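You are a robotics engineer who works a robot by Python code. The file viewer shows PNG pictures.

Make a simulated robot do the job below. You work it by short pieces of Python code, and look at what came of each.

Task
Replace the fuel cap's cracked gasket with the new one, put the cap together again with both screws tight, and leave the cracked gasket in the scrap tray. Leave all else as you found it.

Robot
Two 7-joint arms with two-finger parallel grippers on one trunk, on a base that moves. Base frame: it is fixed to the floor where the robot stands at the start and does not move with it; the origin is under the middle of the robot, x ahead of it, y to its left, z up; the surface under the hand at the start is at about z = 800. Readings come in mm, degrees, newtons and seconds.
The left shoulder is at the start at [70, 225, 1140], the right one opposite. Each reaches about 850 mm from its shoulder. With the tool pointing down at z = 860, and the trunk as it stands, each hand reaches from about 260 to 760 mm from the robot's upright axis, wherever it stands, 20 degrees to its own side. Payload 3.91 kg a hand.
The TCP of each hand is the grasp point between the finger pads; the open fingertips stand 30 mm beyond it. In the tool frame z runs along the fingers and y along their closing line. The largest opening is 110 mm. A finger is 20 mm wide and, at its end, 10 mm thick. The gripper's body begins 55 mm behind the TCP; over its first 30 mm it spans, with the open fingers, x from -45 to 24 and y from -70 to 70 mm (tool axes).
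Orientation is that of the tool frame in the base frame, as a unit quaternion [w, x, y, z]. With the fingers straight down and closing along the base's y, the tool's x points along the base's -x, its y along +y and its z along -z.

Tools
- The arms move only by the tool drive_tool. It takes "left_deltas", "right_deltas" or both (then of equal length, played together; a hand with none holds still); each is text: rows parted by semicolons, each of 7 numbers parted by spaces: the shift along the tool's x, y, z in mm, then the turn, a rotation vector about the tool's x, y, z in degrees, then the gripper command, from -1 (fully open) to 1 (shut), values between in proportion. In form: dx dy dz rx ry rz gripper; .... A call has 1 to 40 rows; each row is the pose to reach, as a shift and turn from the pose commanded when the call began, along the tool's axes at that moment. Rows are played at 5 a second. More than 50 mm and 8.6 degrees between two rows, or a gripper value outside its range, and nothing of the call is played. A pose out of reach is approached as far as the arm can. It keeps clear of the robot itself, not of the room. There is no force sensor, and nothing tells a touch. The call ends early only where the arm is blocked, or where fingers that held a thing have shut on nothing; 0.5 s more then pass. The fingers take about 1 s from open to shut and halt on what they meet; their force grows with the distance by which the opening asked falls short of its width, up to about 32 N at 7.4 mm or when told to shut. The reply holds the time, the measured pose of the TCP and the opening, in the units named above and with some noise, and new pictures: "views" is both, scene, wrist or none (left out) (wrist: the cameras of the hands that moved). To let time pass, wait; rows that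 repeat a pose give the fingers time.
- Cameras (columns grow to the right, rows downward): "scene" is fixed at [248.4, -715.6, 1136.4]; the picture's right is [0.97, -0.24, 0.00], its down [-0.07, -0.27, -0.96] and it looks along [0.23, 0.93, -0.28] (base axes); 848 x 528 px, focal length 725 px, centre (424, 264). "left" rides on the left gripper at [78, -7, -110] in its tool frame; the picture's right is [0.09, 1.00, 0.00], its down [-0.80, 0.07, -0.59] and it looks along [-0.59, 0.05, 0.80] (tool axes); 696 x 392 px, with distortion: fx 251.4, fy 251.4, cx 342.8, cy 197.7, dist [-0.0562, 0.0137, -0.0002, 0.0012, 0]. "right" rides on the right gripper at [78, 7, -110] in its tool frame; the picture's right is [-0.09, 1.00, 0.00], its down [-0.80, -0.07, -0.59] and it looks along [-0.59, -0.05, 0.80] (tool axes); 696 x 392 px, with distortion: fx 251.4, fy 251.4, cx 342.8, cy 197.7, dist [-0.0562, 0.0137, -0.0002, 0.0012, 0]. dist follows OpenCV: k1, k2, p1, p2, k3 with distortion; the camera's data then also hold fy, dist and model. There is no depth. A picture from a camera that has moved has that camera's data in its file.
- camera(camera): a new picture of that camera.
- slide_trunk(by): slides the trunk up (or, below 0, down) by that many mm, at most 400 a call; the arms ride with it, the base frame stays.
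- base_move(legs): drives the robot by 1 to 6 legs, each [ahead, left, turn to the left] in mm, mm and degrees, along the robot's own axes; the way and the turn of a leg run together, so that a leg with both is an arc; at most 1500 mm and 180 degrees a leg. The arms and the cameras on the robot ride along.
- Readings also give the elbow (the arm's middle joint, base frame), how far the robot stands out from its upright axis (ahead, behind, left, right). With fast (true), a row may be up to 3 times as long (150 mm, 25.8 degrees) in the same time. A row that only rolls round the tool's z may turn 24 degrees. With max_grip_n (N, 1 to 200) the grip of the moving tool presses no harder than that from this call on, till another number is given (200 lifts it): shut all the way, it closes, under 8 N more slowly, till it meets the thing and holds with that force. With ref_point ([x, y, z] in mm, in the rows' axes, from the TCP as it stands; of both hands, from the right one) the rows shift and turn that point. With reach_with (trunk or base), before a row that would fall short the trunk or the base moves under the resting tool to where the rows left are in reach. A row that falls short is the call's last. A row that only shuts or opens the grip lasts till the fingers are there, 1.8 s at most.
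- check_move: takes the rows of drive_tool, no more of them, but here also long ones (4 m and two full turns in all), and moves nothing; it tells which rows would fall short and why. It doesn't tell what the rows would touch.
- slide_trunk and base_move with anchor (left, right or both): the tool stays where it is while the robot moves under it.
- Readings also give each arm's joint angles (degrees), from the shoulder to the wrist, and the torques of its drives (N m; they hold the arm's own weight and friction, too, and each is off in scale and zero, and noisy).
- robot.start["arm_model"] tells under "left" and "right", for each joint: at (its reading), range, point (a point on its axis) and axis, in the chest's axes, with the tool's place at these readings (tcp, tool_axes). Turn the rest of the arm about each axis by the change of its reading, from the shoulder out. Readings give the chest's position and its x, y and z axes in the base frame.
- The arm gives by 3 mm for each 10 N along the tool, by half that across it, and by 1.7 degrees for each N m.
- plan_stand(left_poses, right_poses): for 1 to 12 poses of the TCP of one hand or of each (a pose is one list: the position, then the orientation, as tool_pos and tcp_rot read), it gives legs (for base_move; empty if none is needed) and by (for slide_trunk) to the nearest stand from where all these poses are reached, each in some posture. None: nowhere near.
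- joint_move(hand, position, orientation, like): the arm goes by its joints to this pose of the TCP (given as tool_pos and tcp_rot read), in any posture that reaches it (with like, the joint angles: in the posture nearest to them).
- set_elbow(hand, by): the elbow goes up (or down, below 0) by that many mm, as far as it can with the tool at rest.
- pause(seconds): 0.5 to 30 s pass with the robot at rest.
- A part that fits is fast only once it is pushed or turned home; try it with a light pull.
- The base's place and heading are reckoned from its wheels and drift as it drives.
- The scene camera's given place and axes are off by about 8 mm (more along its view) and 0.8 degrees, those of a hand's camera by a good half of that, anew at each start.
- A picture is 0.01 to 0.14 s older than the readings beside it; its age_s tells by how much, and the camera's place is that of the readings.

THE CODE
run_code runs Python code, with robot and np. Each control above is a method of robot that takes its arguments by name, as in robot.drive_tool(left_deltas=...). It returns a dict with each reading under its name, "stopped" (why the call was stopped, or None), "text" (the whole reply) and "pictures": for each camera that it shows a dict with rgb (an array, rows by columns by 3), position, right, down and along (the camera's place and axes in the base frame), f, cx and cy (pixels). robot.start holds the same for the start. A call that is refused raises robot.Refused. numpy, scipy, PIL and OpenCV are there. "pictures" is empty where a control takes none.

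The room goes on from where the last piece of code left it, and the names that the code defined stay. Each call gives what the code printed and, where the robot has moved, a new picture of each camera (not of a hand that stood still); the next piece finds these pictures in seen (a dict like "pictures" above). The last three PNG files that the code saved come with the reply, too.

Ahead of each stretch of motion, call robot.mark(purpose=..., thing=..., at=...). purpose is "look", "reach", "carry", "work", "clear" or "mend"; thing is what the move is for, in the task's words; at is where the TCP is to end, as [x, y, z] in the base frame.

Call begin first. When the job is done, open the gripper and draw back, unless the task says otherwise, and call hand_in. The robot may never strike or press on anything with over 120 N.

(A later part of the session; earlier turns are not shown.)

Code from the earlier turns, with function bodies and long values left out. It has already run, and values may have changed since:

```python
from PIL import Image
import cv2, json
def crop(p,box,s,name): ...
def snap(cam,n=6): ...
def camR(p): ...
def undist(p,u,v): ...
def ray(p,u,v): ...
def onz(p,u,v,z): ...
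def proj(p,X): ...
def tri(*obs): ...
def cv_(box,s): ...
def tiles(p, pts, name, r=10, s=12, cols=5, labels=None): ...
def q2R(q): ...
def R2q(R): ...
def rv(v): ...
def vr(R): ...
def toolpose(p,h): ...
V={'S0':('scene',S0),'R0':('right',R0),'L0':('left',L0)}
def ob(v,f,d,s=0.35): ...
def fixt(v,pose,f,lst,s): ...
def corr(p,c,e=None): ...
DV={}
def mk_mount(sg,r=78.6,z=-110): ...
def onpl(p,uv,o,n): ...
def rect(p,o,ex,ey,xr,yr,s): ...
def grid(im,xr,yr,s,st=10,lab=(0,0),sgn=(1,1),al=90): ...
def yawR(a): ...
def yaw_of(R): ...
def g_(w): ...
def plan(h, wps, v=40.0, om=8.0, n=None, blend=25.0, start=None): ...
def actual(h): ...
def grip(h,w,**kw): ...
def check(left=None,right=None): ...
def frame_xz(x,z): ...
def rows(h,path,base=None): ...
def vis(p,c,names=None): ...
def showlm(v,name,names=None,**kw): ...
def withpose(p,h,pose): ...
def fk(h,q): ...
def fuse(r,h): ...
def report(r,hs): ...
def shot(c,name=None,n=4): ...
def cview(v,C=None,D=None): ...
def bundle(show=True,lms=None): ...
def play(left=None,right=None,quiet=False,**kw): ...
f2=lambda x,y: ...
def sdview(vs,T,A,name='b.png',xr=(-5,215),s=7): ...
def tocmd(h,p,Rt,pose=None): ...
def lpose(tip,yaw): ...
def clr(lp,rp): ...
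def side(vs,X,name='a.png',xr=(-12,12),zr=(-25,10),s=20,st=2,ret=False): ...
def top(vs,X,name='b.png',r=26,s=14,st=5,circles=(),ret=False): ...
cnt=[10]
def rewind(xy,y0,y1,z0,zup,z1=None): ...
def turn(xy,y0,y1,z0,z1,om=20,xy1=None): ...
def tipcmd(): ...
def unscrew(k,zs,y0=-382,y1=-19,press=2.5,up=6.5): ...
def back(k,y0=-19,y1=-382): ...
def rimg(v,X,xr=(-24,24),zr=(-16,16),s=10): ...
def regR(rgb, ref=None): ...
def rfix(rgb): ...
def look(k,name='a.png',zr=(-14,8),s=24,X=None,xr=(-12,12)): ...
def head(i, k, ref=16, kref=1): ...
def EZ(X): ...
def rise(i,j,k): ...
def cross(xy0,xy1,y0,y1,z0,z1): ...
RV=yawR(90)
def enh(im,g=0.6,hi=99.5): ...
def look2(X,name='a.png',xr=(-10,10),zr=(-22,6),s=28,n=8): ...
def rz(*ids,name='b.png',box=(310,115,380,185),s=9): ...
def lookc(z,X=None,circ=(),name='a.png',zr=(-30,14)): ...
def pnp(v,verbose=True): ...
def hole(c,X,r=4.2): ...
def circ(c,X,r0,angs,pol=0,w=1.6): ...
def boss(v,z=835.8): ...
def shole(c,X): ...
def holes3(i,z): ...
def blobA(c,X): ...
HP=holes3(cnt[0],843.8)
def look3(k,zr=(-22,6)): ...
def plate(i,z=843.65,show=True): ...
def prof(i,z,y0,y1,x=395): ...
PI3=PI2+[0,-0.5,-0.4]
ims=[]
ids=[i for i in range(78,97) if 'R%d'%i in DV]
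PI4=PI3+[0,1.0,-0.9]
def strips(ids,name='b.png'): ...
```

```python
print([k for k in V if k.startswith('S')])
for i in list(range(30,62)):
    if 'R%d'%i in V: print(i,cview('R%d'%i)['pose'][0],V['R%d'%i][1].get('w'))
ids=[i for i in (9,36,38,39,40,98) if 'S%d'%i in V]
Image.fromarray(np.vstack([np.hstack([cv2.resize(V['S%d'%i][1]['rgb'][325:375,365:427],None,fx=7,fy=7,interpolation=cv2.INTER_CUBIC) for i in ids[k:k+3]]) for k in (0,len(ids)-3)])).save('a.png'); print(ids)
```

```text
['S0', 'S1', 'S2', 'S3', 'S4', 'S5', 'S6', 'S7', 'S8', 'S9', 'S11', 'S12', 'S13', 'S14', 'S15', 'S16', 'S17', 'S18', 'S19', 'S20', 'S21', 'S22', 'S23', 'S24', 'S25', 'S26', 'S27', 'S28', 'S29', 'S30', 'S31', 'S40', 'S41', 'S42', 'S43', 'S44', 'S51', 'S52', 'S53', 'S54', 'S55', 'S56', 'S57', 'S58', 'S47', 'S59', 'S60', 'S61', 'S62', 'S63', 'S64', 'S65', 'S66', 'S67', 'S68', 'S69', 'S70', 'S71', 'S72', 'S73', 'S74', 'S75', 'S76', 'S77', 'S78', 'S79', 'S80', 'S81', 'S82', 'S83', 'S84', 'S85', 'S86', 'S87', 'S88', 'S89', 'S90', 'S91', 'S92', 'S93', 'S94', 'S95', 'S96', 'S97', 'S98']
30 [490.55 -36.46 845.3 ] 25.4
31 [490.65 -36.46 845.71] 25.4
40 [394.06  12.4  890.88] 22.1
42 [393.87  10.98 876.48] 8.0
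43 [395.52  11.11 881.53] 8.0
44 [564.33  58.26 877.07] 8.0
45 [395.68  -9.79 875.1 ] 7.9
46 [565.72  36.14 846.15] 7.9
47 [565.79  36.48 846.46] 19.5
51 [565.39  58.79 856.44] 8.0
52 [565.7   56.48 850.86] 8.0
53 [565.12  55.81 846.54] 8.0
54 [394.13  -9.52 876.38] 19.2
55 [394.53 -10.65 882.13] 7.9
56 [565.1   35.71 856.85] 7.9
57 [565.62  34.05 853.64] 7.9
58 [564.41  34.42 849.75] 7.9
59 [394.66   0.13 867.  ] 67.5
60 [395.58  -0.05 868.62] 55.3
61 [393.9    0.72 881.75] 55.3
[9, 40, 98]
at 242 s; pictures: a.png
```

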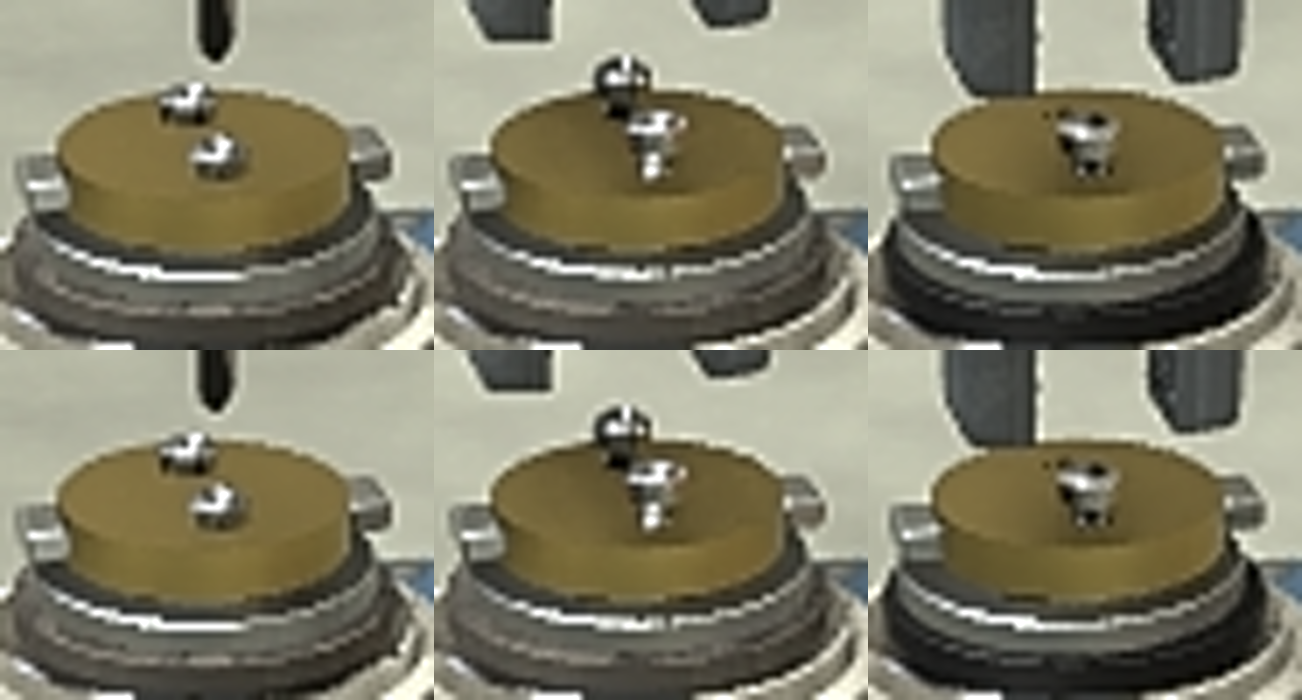

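```python
PS2=np.array([565.4,57.5,845.9])
robot.mark(purpose='reach',thing='second screw',at=list(map(float,PS2)))
p=plan('right',[([420,0,897],RV,19),(PS2+[0,0,36],RV,19),(PS2,RV,19)],v=30,blend=18)
print(np.round([x[0] for x in p],1))
play(right=p,max_grip_n=15)
look2([564.3,58.1,815])
```

```text
[[403.1  -6.9 893.2]
 [425.2   2.  896.1]
 [449.1  11.5 894. ]
 [473.1  21.  891.5]
 [497.   30.4 889. ]
 [520.9  39.9 886.5]
 [544.9  49.4 884. ]
 [562.8  56.5 875.6]
 [565.4  57.5 854. ]
 [565.4  57.5 845.9]]
right t 244.9 cmd [565.4  57.5 845.9] yaw 90.0 w 19.3 
   cam [0.43 2.36 0.53] [-0.19  0.15  0.17] read [0.2 2.3 0.1] [-0.24  0.08  0.24] fk [-2.89  3.8   2.56] [-0.24 -0.19  0.24] 
   q [103.3, -1.7, -121.9, 62.8, -66.6, 26.0, 65.8] tq [15.87, 0.48, 5.98, -1.38, 0.33, -0.1, 0.04] chest [4.7, 64.5, 1140.1]
view 99
at 245 s; pictures: scene, right, a.png
```

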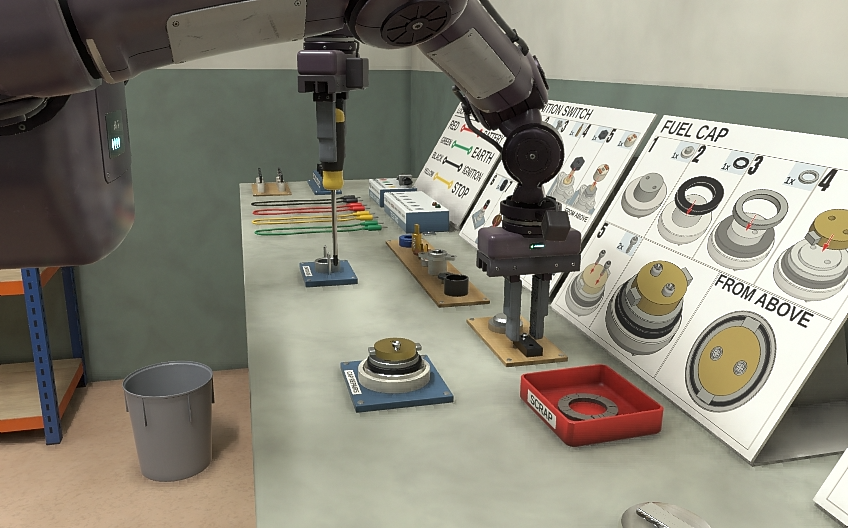

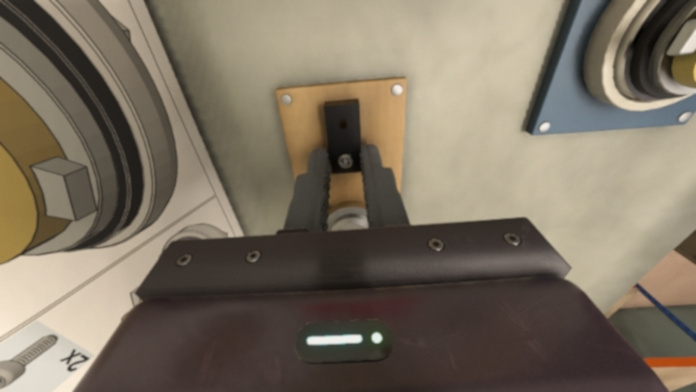

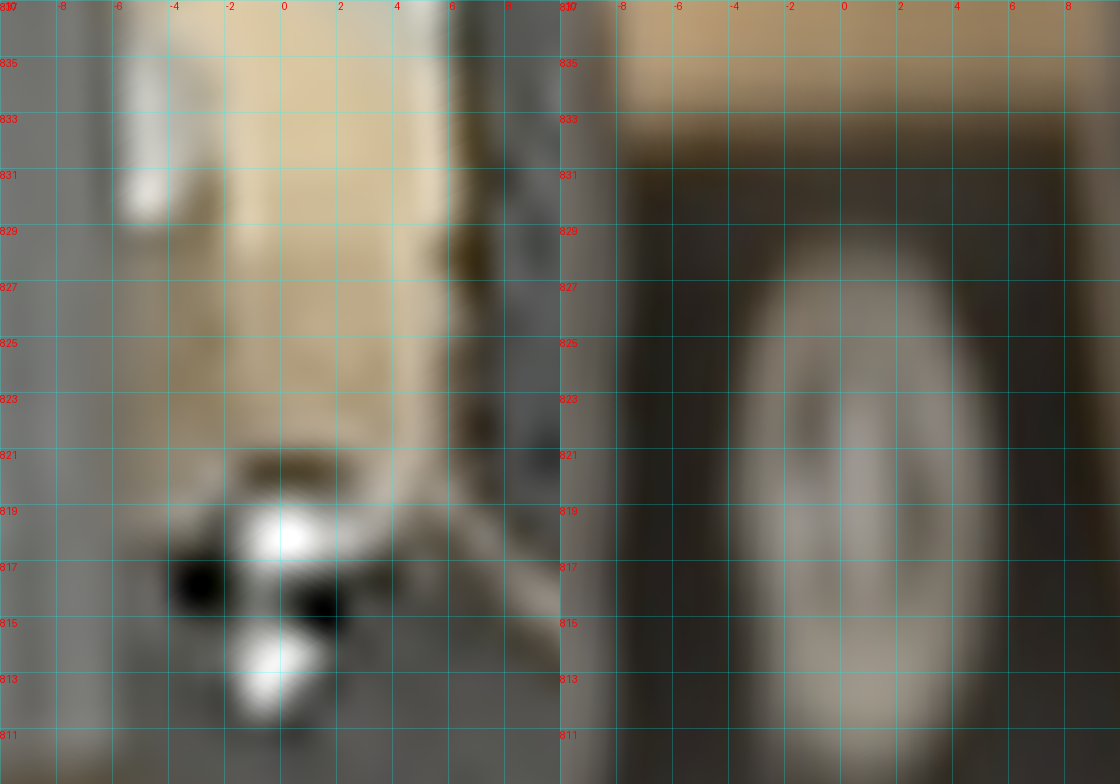

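```python
grip('right',0,max_grip_n=15)
look2([564.3,58.1,815]); rz(88,cnt[0],box=(310,130,380,200))
```

```text
right t 246.0 cmd [565.4  57.5 845.9] yaw 90.0 w 8.2 
   cam [-0.09  2.44 -0.35] [-0.1   0.11  0.24] read [0.5 2.5 0.1] [0.08 0.08 0.32] fk [-2.66  3.83  2.84] [-0.05 -0.17  0.2 ] 
   q [103.3, -1.5, -121.8, 62.9, -66.5, 26.0, 65.8] tq [16.05, 0.94, 5.66, -0.89, -0.1, 0.03, 0.0] chest [4.7, 64.7, 1140.1]
view 100
at 246 s; pictures: scene, right, a.png, b.png
```

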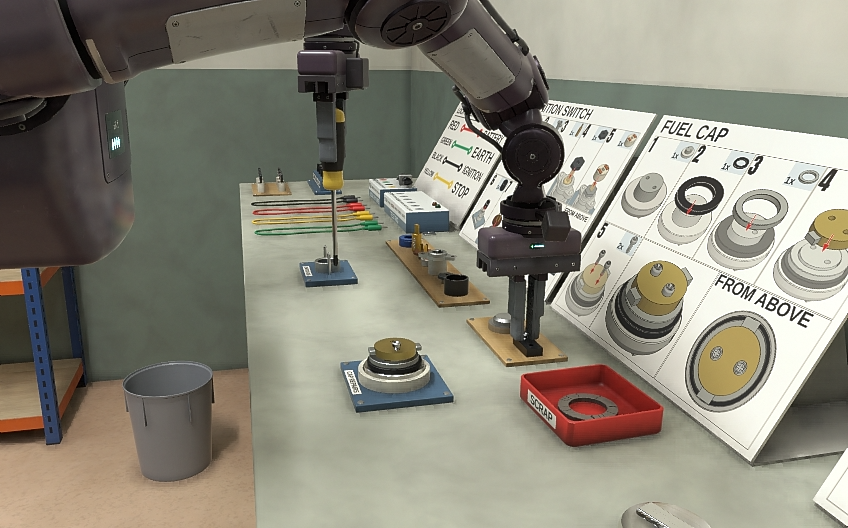

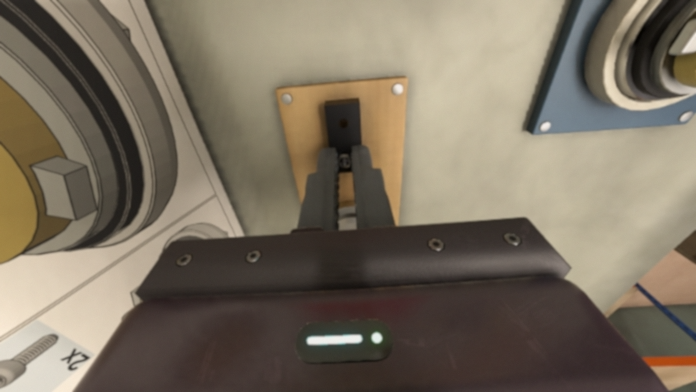

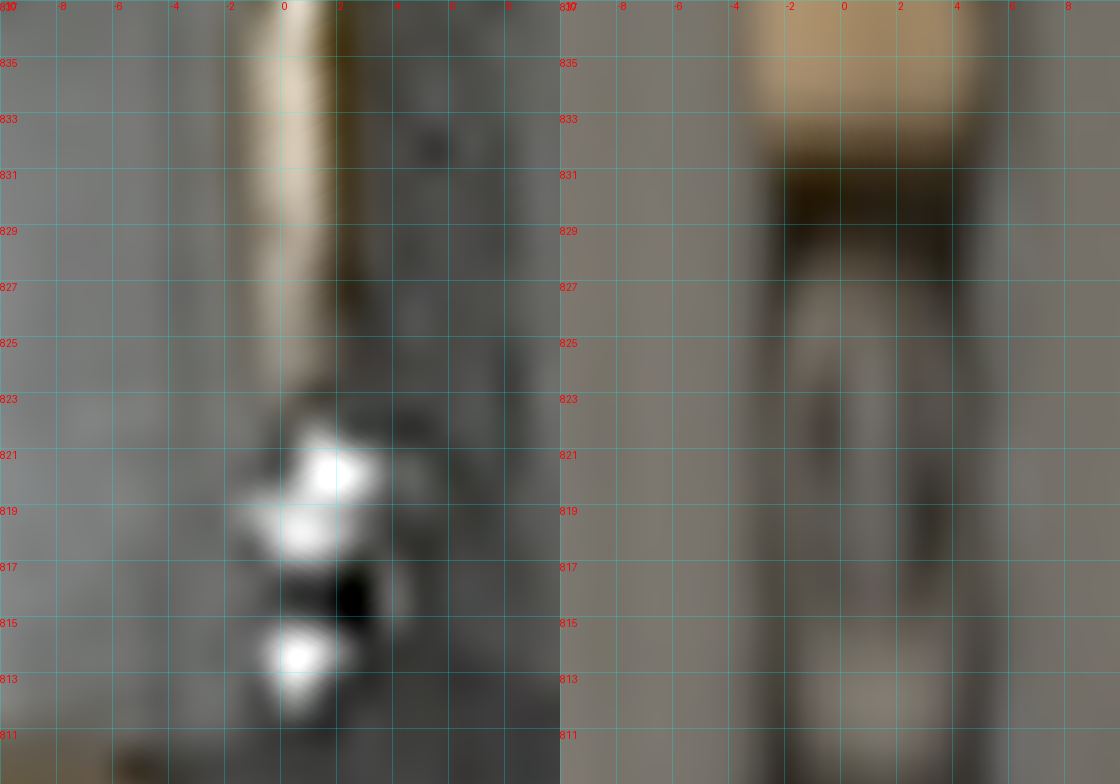

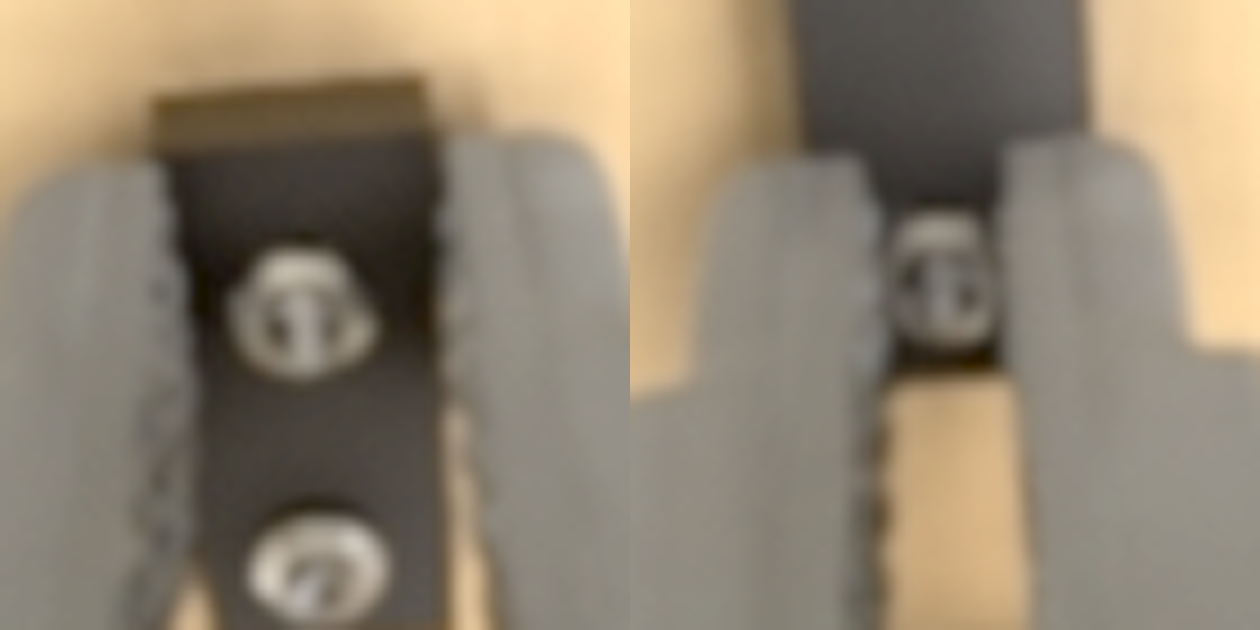

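```python
HP[1][:2]=[395.4,12.15]; HP[0][:2]=[395.3,-9.5]
PJ=np.array([396.2,14.2,887.8])
robot.mark(purpose='carry',thing='second screw',at=list(map(float,PJ)))
p=[(PS2+[0,0,d],RV,0) for d in (2.5,8,16)]
p+=plan('right',[(PS2+[-8,-2,42],RV,0),(PJ+[25,6,14],RV,0),(PJ+[0,0,8],RV,0),(PJ,RV,0)],v=26,blend=15,start=p[-1])
print(np.round([x[0] for x in p],1))
play(right=p,max_grip_n=15)
look3(2); rz(89,cnt[0],box=(310,115,380,185))
```

```text
[[565.4  57.5 848.4]
 [565.4  57.5 853.9]
 [565.4  57.5 861.9]
 [563.2  57.  869. ]
 [553.4  54.5 886.2]
 [531.9  48.9 890.5]
 [508.9  42.9 892.9]
 [485.9  37.  895.2]
 [462.9  31.  897.5]
 [439.8  25.  899.9]
 [416.9  19.2 900.3]
 [396.9  14.4 894.7]
 [396.2  14.2 887.8]]
right t 249.1 cmd [396.2  14.2 887.8] yaw 90.0 w 8.1 
   cam [-1.63 -0.24 -0.66] [-0.03  0.22  0.12] read [ 0.6 -0.3  1.2] [0.08 0.08 0.24] fk [-4.27  1.32  1.77] [-0.07 -0.15  0.22] 
   q [112.2, 21.3, -111.1, 114.1, -70.1, 13.6, 91.0] tq [11.93, 0.2, 7.13, 0.34, 0.18, -0.07, -0.04] chest [4.5, 64.1, 1140.3]
R101 ['A1', 'A2', 'A3'] d [-0.65  0.1  -0.39  0.    0.01  0.01] cost 0.6 tcp [395.03  14.03 887.68] tips [394.95  14.05 857.68] yaw 90.19
at 249 s; pictures: scene, right, a.png, b.png
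```

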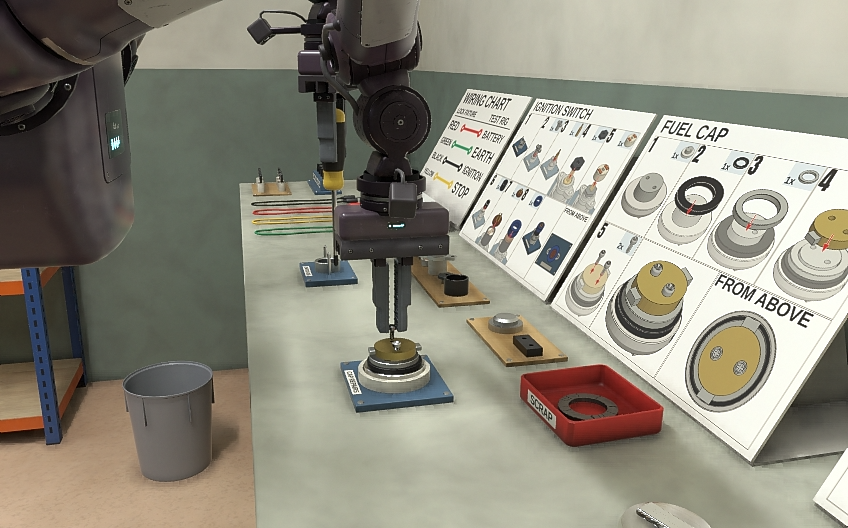

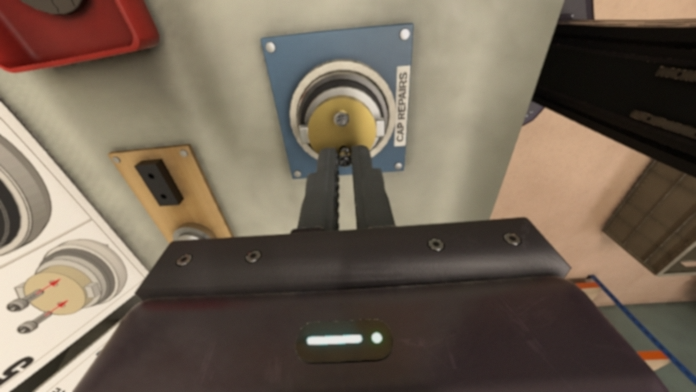

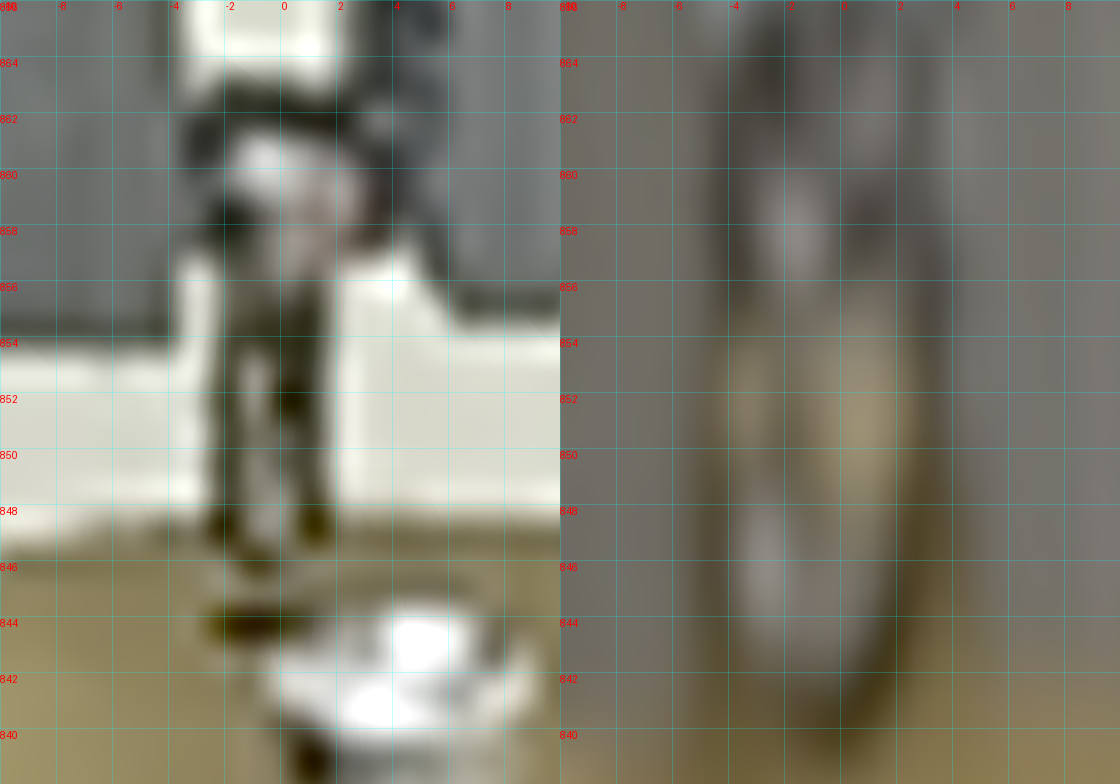

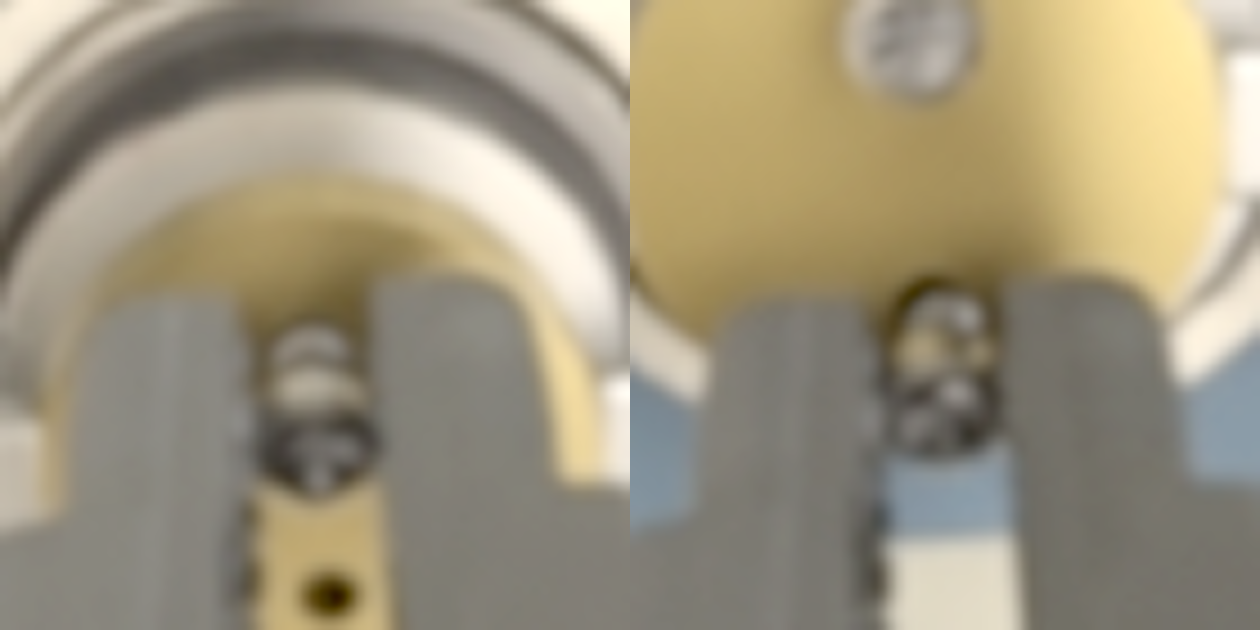

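```python
PJ1=PJ+[0.5,0.1,-3.2]
robot.mark(purpose='carry',thing='second screw',at=list(map(float,PJ1+[0,0,-7])))
play(right=[(PJ+[0.5,0.1,-1.4],RV,0),(PJ1,RV,0)],max_grip_n=15)
look3(2); rz(cnt[0]-1,cnt[0],box=(310,115,380,185))
```

```text
right t 249.9 cmd [396.7  14.3 884.6] yaw 90.0 w 8.1 
   cam [-0.42 -1.62 -0.87] [0.03 0.12 0.18] read [-1.1 -1.2 -1.2] [0.08 0.08 0.24] fk [-4.29 -0.79  1.09] [ 0.02 -0.12  0.2 ] 
   q [111.7, 21.3, -111.4, 113.9, -69.8, 13.1, 90.8] tq [12.22, -0.67, 7.49, -0.55, 0.17, -0.07, -0.06] chest [4.4, 62.3, 1140.3]
R102 ['A3'] d [-0.62  0.24 -0.11  0.    0.01 -0.  ] cost 0.4 tcp [395.32  13.13 883.46] tips [395.27  13.16 853.46] yaw 90.21
at 250 s; pictures: scene, right, a.png, b.png
```

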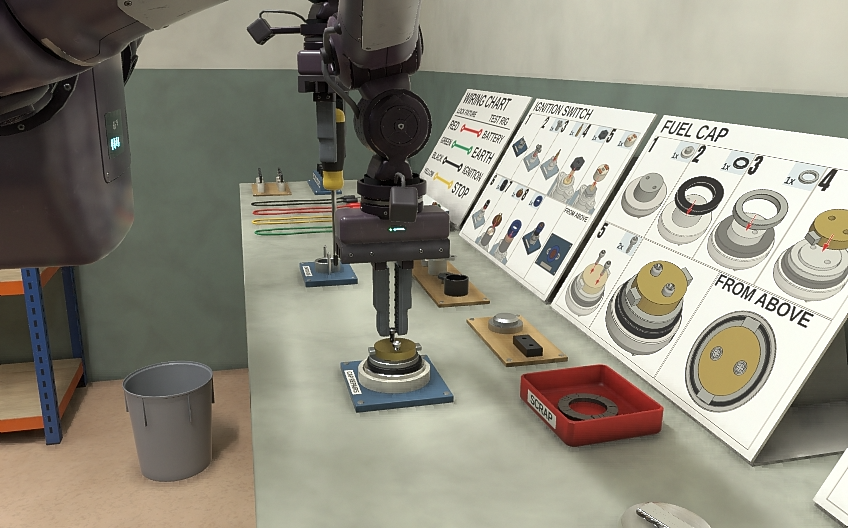

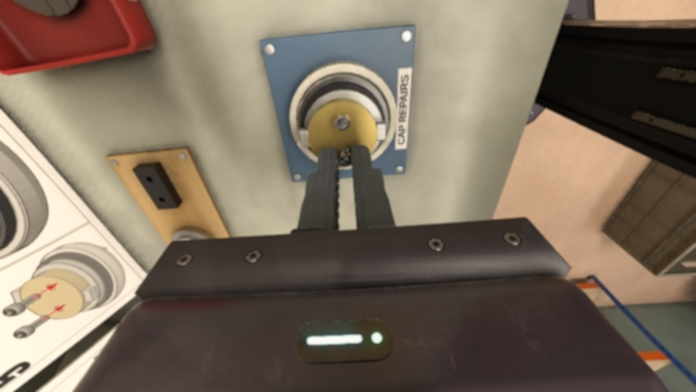

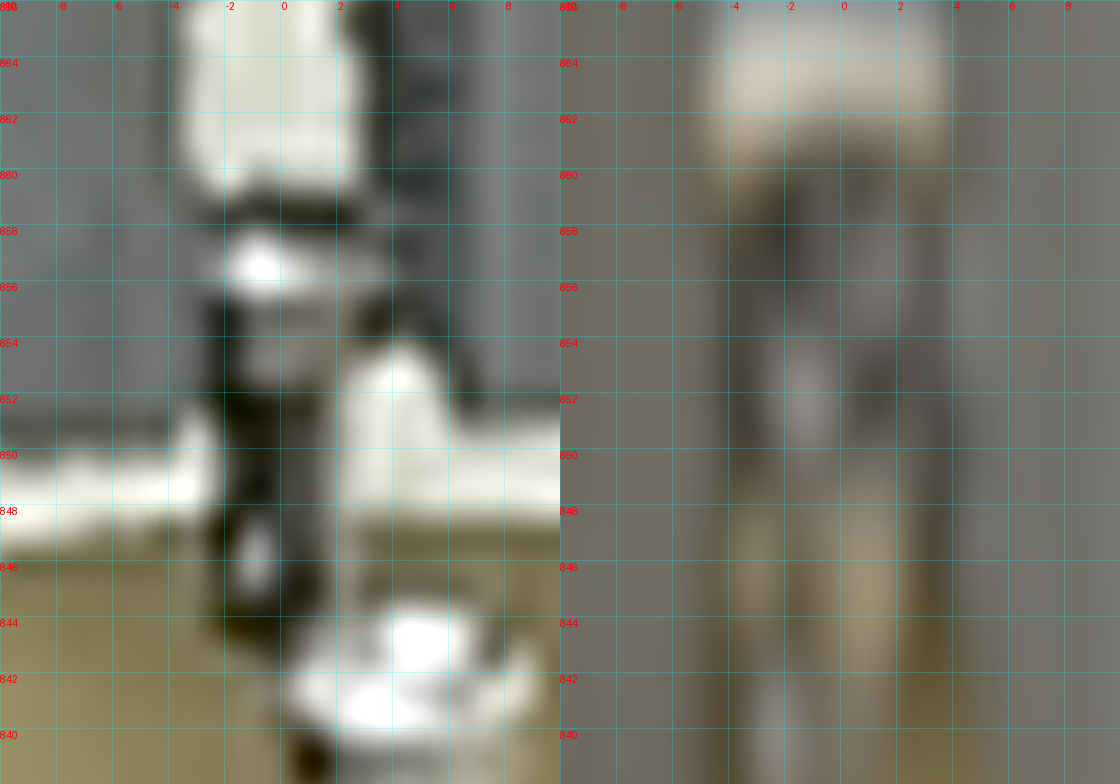

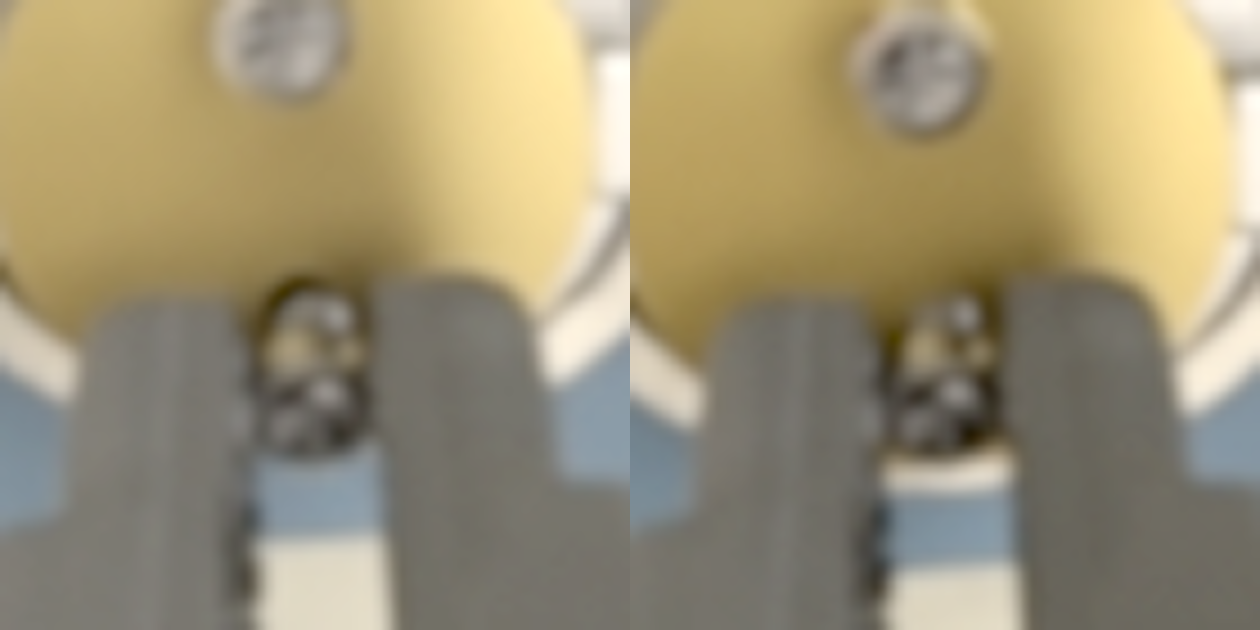

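```python
PJ2=PJ1+[0.2,0.6,-6.6]
robot.mark(purpose='carry',thing='second screw',at=list(map(float,PJ2)))
play(right=[(PJ1+[0.2*min(1,2*f),0.6*min(1,2*f),-6.6*f],RV,0) for f in (.2,.5,.8,1)],max_grip_n=15)
look3(2); rz(cnt[0]-1,cnt[0],box=(310,115,380,185))
```

```text
right t 251.0 cmd [396.9  14.9 878. ] yaw 90.0 w 8.1 
   cam [-1.04 -0.65  0.36] [-0.09  0.17  0.19] read [-0.6 -1.  -0.7] [0.   0.16 0.24] fk [-3.39 -2.37  2.07] [-0.09 -0.04  0.2 ] 
   q [112.0, 20.7, -112.7, 113.6, -68.6, 13.1, 90.9] tq [12.79, -0.63, 7.97, -0.99, 0.2, -0.35, -0.02] chest [4.7, 61.2, 1139.3]
R103 ['A1', 'A3'] d [-0.07 -0.35  0.21 -0.01  0.   -0.  ] cost 0.2 tcp [396.01  13.73 878.04] tips [395.92  13.7  848.04] yaw 90.21
at 251 s; pictures: scene, right, a.png, b.png
```

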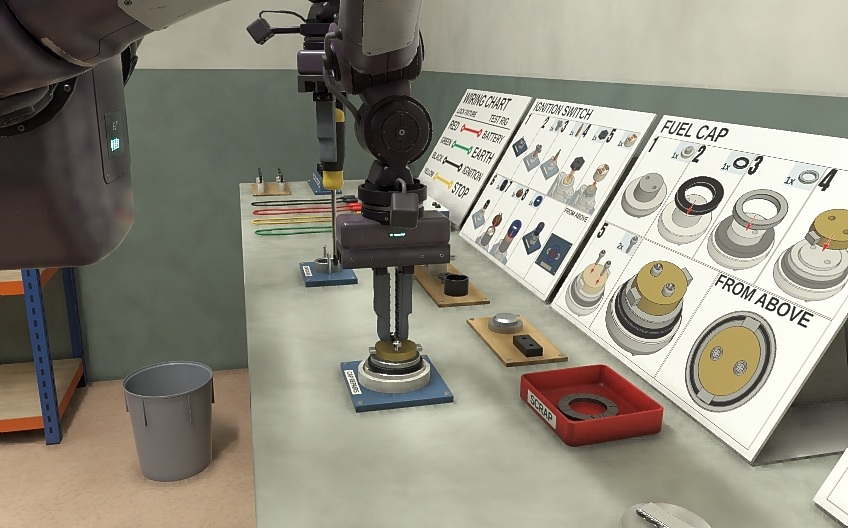

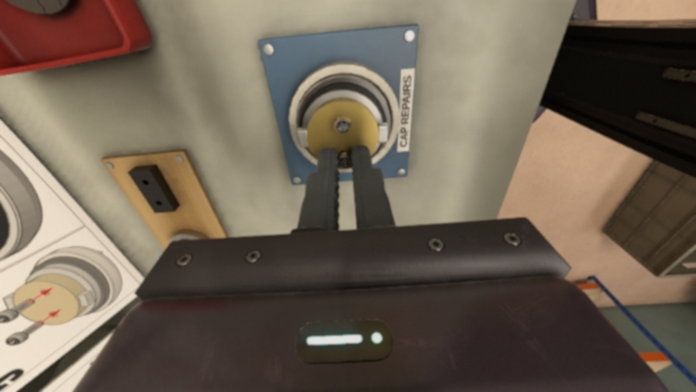

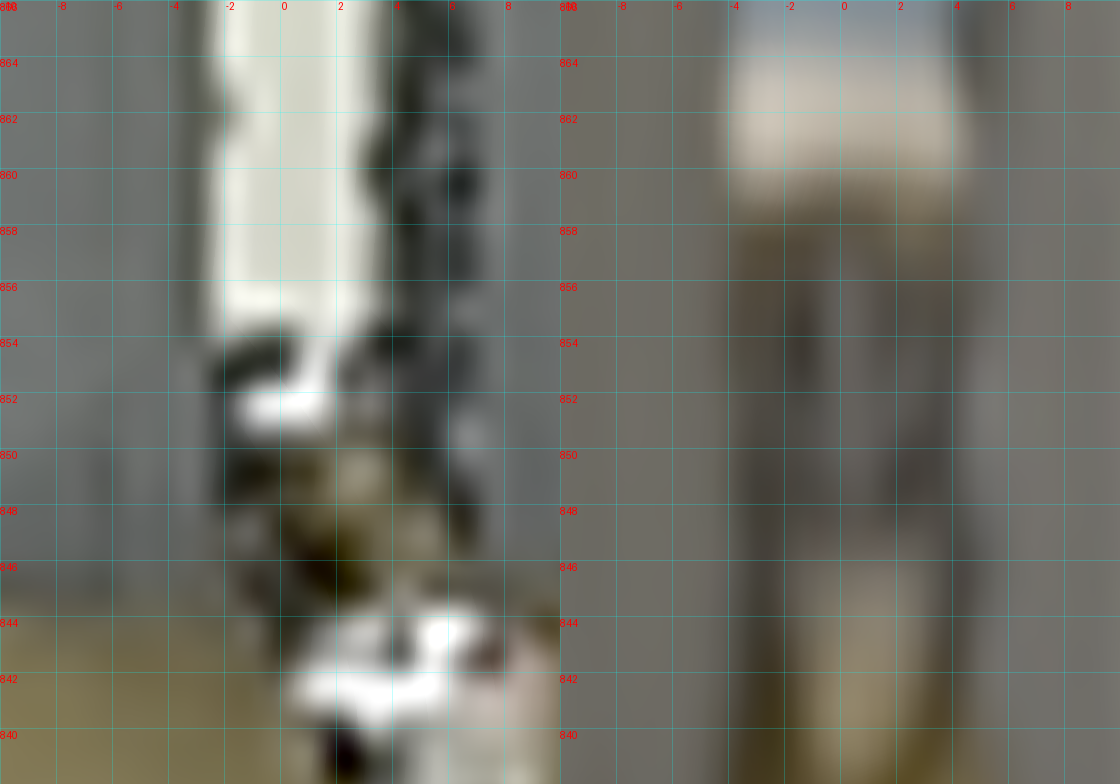

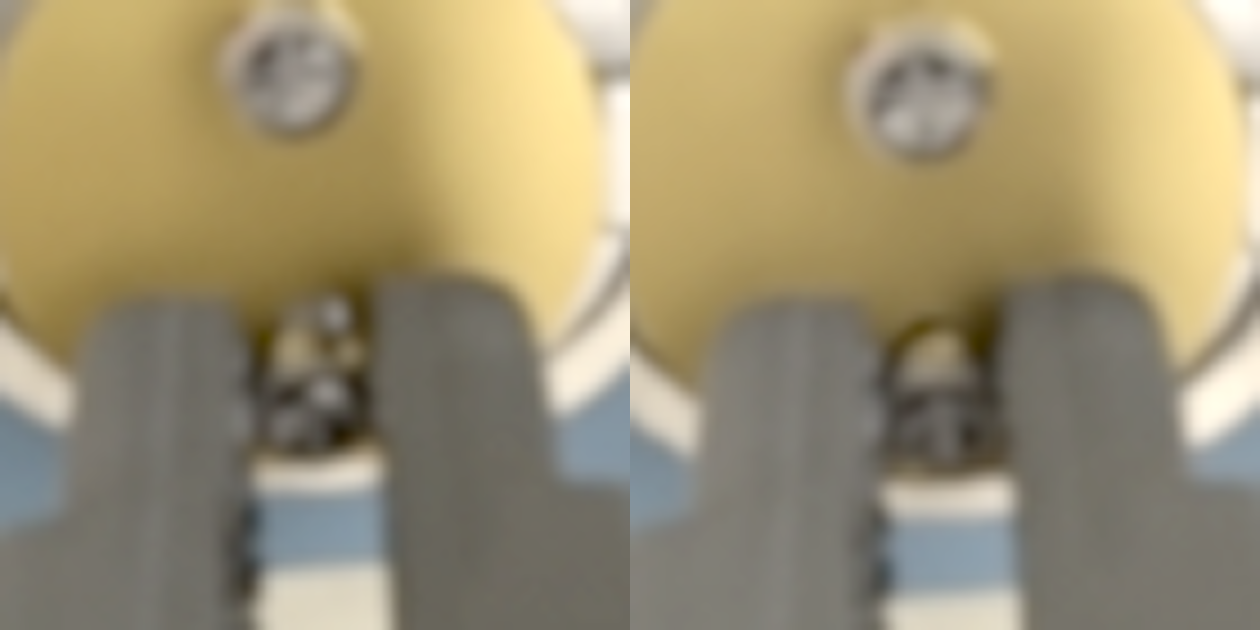

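```python
def capm(i):
    c=cview('R%d'%i)
    a=circ(c,[395.2,1,843.65],21.8,np.r_[np.arange(160,170,3),np.arange(195,346,4),np.arange(12,22,3)],0,w=1.2)
    print(i,'plate',a)
for i in (101,102,103): capm(i)
top(['R101','R103'],[395.2,1,843.65],r=45,s=7,circles=[(0,0,21.8)],name='b.png')
ids=[40,98,101,103]
Image.fromarray(np.vstack([np.hstack([cv2.resize(V['S%d'%i][1]['rgb'][330:392,355:435],None,fx=8,fy=8,interpolation=cv2.INTER_CUBIC) for i in ids[k:k+2]]) for k in (0,2)])).save('a.png')
```

```text
101 plate [395.19   0.32  22.18   0.18]
102 plate [394.95   1.36  22.49   0.32]
103 plate [395.48   0.67  22.51   0.09]
at 251 s; pictures: b.png, a.png
```

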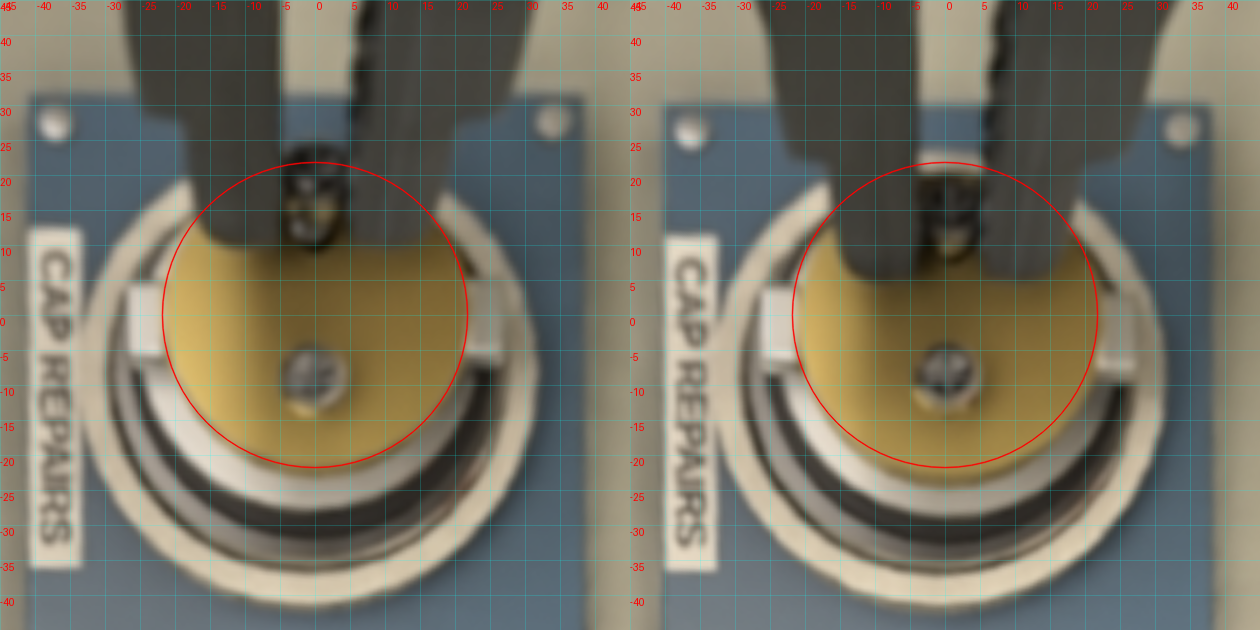

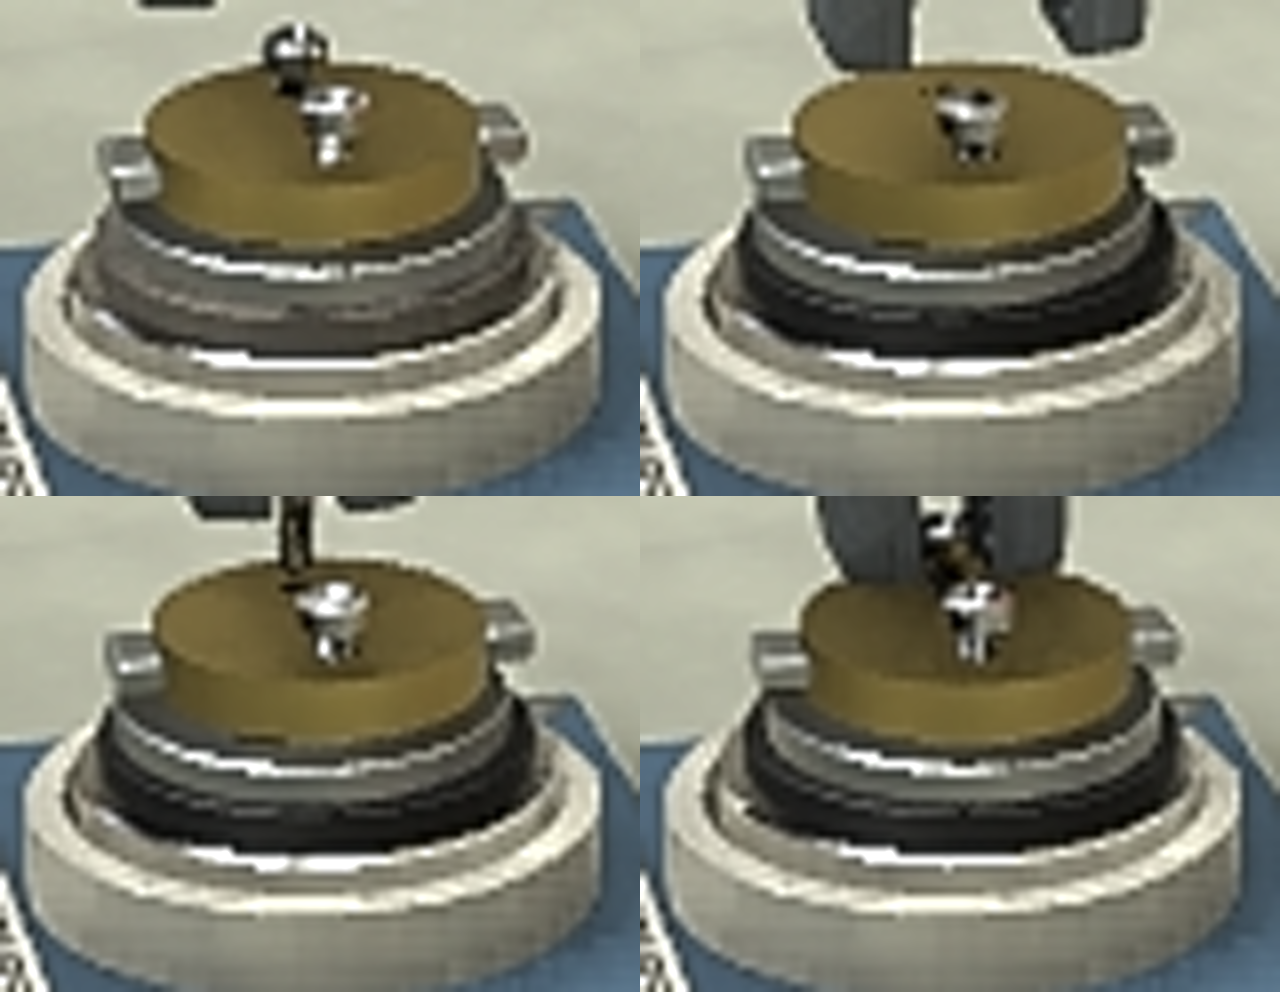

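```python
def edges(v,z,u0,w=2.0,h=0.7,X0=(395,1.2)):
    c=cview(v); X=np.array([*X0,z]); e=np.cross(X-c['position'],[0,0,1]); e/=np.linalg.norm(e)
    im=rect(c,X,e,[0,0,-1],(u0-w-.5,u0+w+.5),(-h,h),10).astype(float).mean(0)
    g=np.linalg.norm(np.gradient(cv2.GaussianBlur(im,(1,0),sigmaX=.01,sigmaY=2),axis=0),axis=1)
    k=5+np.argmax(g[5:-5]); return round(u0-w-.5+(k+.5)/10,2)
vs=['S9','S40','S83','S89','S94','S98','S101','S102','S103']
for v in vs:
    a,b=edges(v,844.2,-22),edges(v,844.2,22); c_,d=edges(v,833,-26),edges(v,833,26); e,f=edges(v,828,-29),edges(v,828,29)
    print(v,'plate',a,b,'%.2f'%((a+b)/2),'ring',c_,d,'%.2f'%((c_+d)/2),'gasket',e,f,'%.2f'%((e+f)/2))
Image.fromarray(np.vstack([side([v],[395,1.2,830],xr=(-42,42),zr=(-16,14),s=14,ret=True) for v in ('S89','S101','S103')])).save('a.png')
```

```text
S9 plate -21.95 21.75 -0.10 ring -26.45 25.45 -0.50 gasket -29.05 29.05 0.00
S40 plate -22.05 21.85 -0.10 ring -26.55 25.45 -0.55 gasket -29.25 28.65 -0.30
S83 plate -23.15 23.85 0.35 ring -26.35 26.85 0.25 gasket -28.25 29.35 0.55
S89 plate -21.25 22.05 0.40 ring -26.35 26.55 0.10 gasket -28.75 29.25 0.25
S94 plate -21.25 21.85 0.30 ring -26.45 26.45 0.00 gasket -28.75 29.25 0.25
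S98 plate -21.05 22.45 0.70 ring -26.15 25.35 -0.40 gasket -28.65 29.15 0.25
S101 plate -21.05 22.45 0.70 ring -26.15 25.35 -0.40 gasket -28.65 29.15 0.25
S102 plate -21.05 22.55 0.75 ring -26.15 25.35 -0.40 gasket -28.65 29.15 0.25
S103 plate -20.05 23.15 1.55 ring -25.45 26.85 0.70 gasket -27.75 27.15 -0.30
at 251 s; pictures: a.png
```

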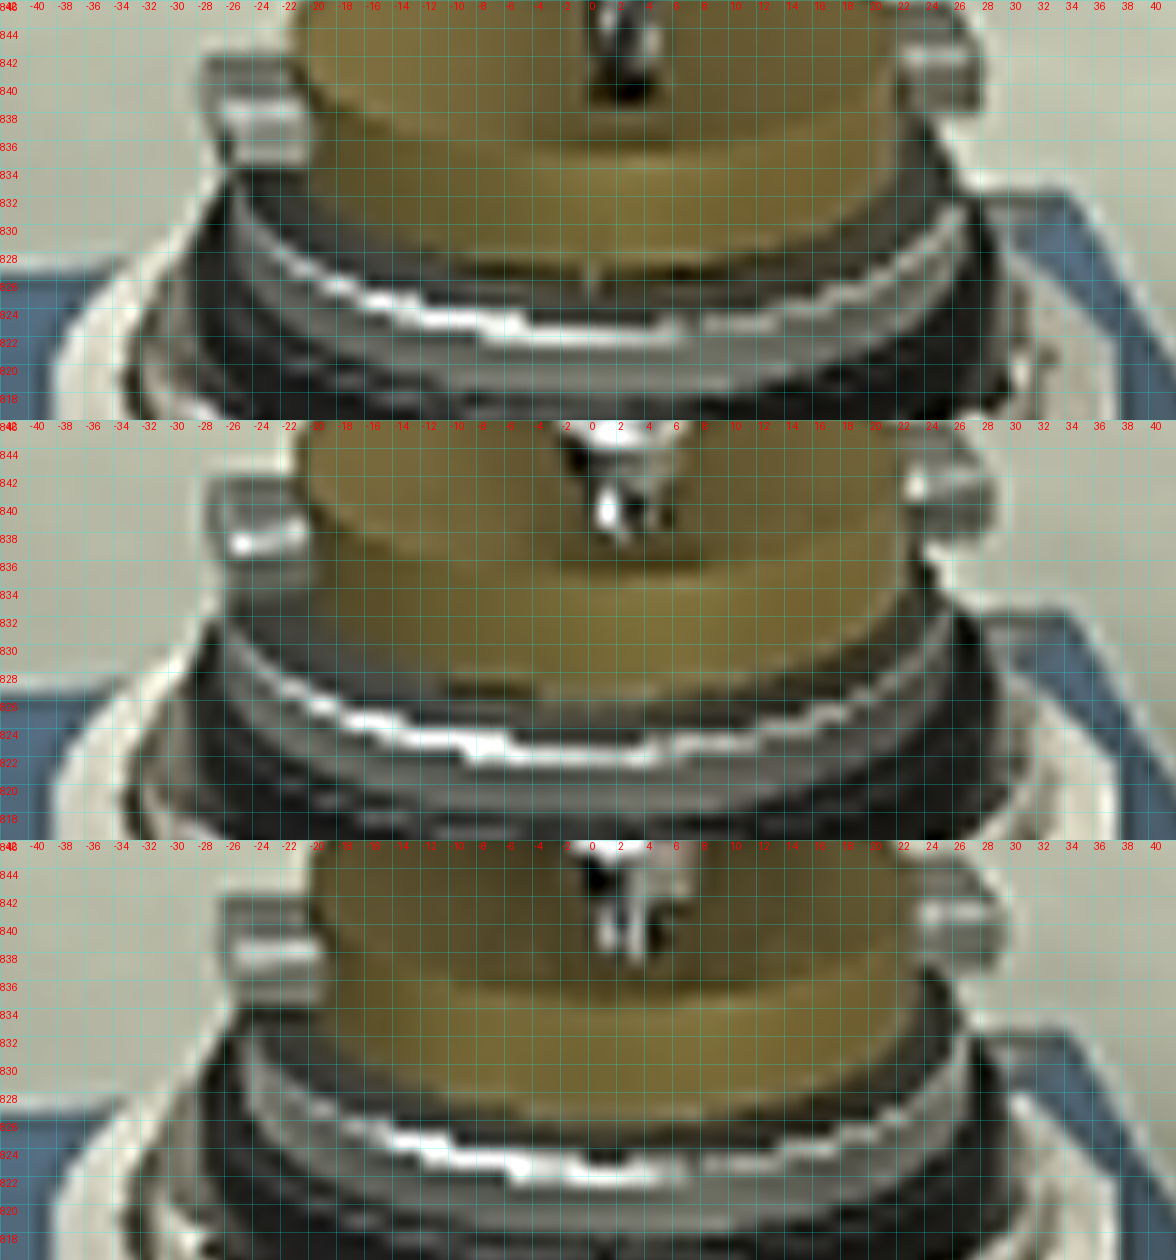

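```python
PJ3=PJ2+[-0.7,0.2,-1.1]
robot.mark(purpose='carry',thing='second screw',at=list(map(float,PJ3)))
play(right=[(PJ2+[-0.6,0.2,-0.4],RV,0),(PJ3,RV,0)],max_grip_n=15)
look3(2); rz(cnt[0]-1,cnt[0],box=(310,115,380,185),name='c.png')
top(['R103','R104'],[395.2,1,843.65],r=45,s=7,circles=[(0,0,21.8)],name='b.png')
def stack(v):
    a,b=edges(v,844.2,-22),edges(v,844.2,22); c_,d=edges(v,833,-26),edges(v,833,26); e,f=edges(v,828,-28.5,1.5),edges(v,828,29.5,1.5)
    print(v,'plate',a,b,'%.2f'%((a+b)/2),'ring',c_,d,'%.2f'%((c_+d)/2),'gasket',e,f,'%.2f'%((e+f)/2))
stack('S103');stack('S104')
```

```text
right t 251.7 cmd [396.2  15.1 876.9] yaw 90.0 w 8.1 
   cam [ 0.11 -0.03  0.86] [-0.03  0.06  0.17] read [-0.3 -1.9  1.2] [-0.08  0.24  0.24] fk [-3.8  -1.79  1.65] [-0.05  0.    0.31] 
   q [111.8, 20.6, -112.7, 113.7, -68.5, 12.9, 91.0] tq [12.78, -0.19, 8.11, -0.13, 0.27, -0.24, 0.02] chest [4.8, 61.2, 1139.2]
R104 ['A1', 'A2', 'A3', 'A4'] d [-0.45  0.06 -0.79  0.01  0.03 -0.01] cost 2.2 tcp [395.66  14.19 877.14] tips [395.56  14.17 847.14] yaw 90.19
S103 plate -20.05 23.15 1.55 ring -25.45 26.85 0.70 gasket -27.75 29.75 1.00
S104 plate -20.15 23.05 1.45 ring -26.05 26.55 0.25 gasket -27.85 29.35 0.75
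at 252 s; pictures: scene, a.png, c.png, b.png
```

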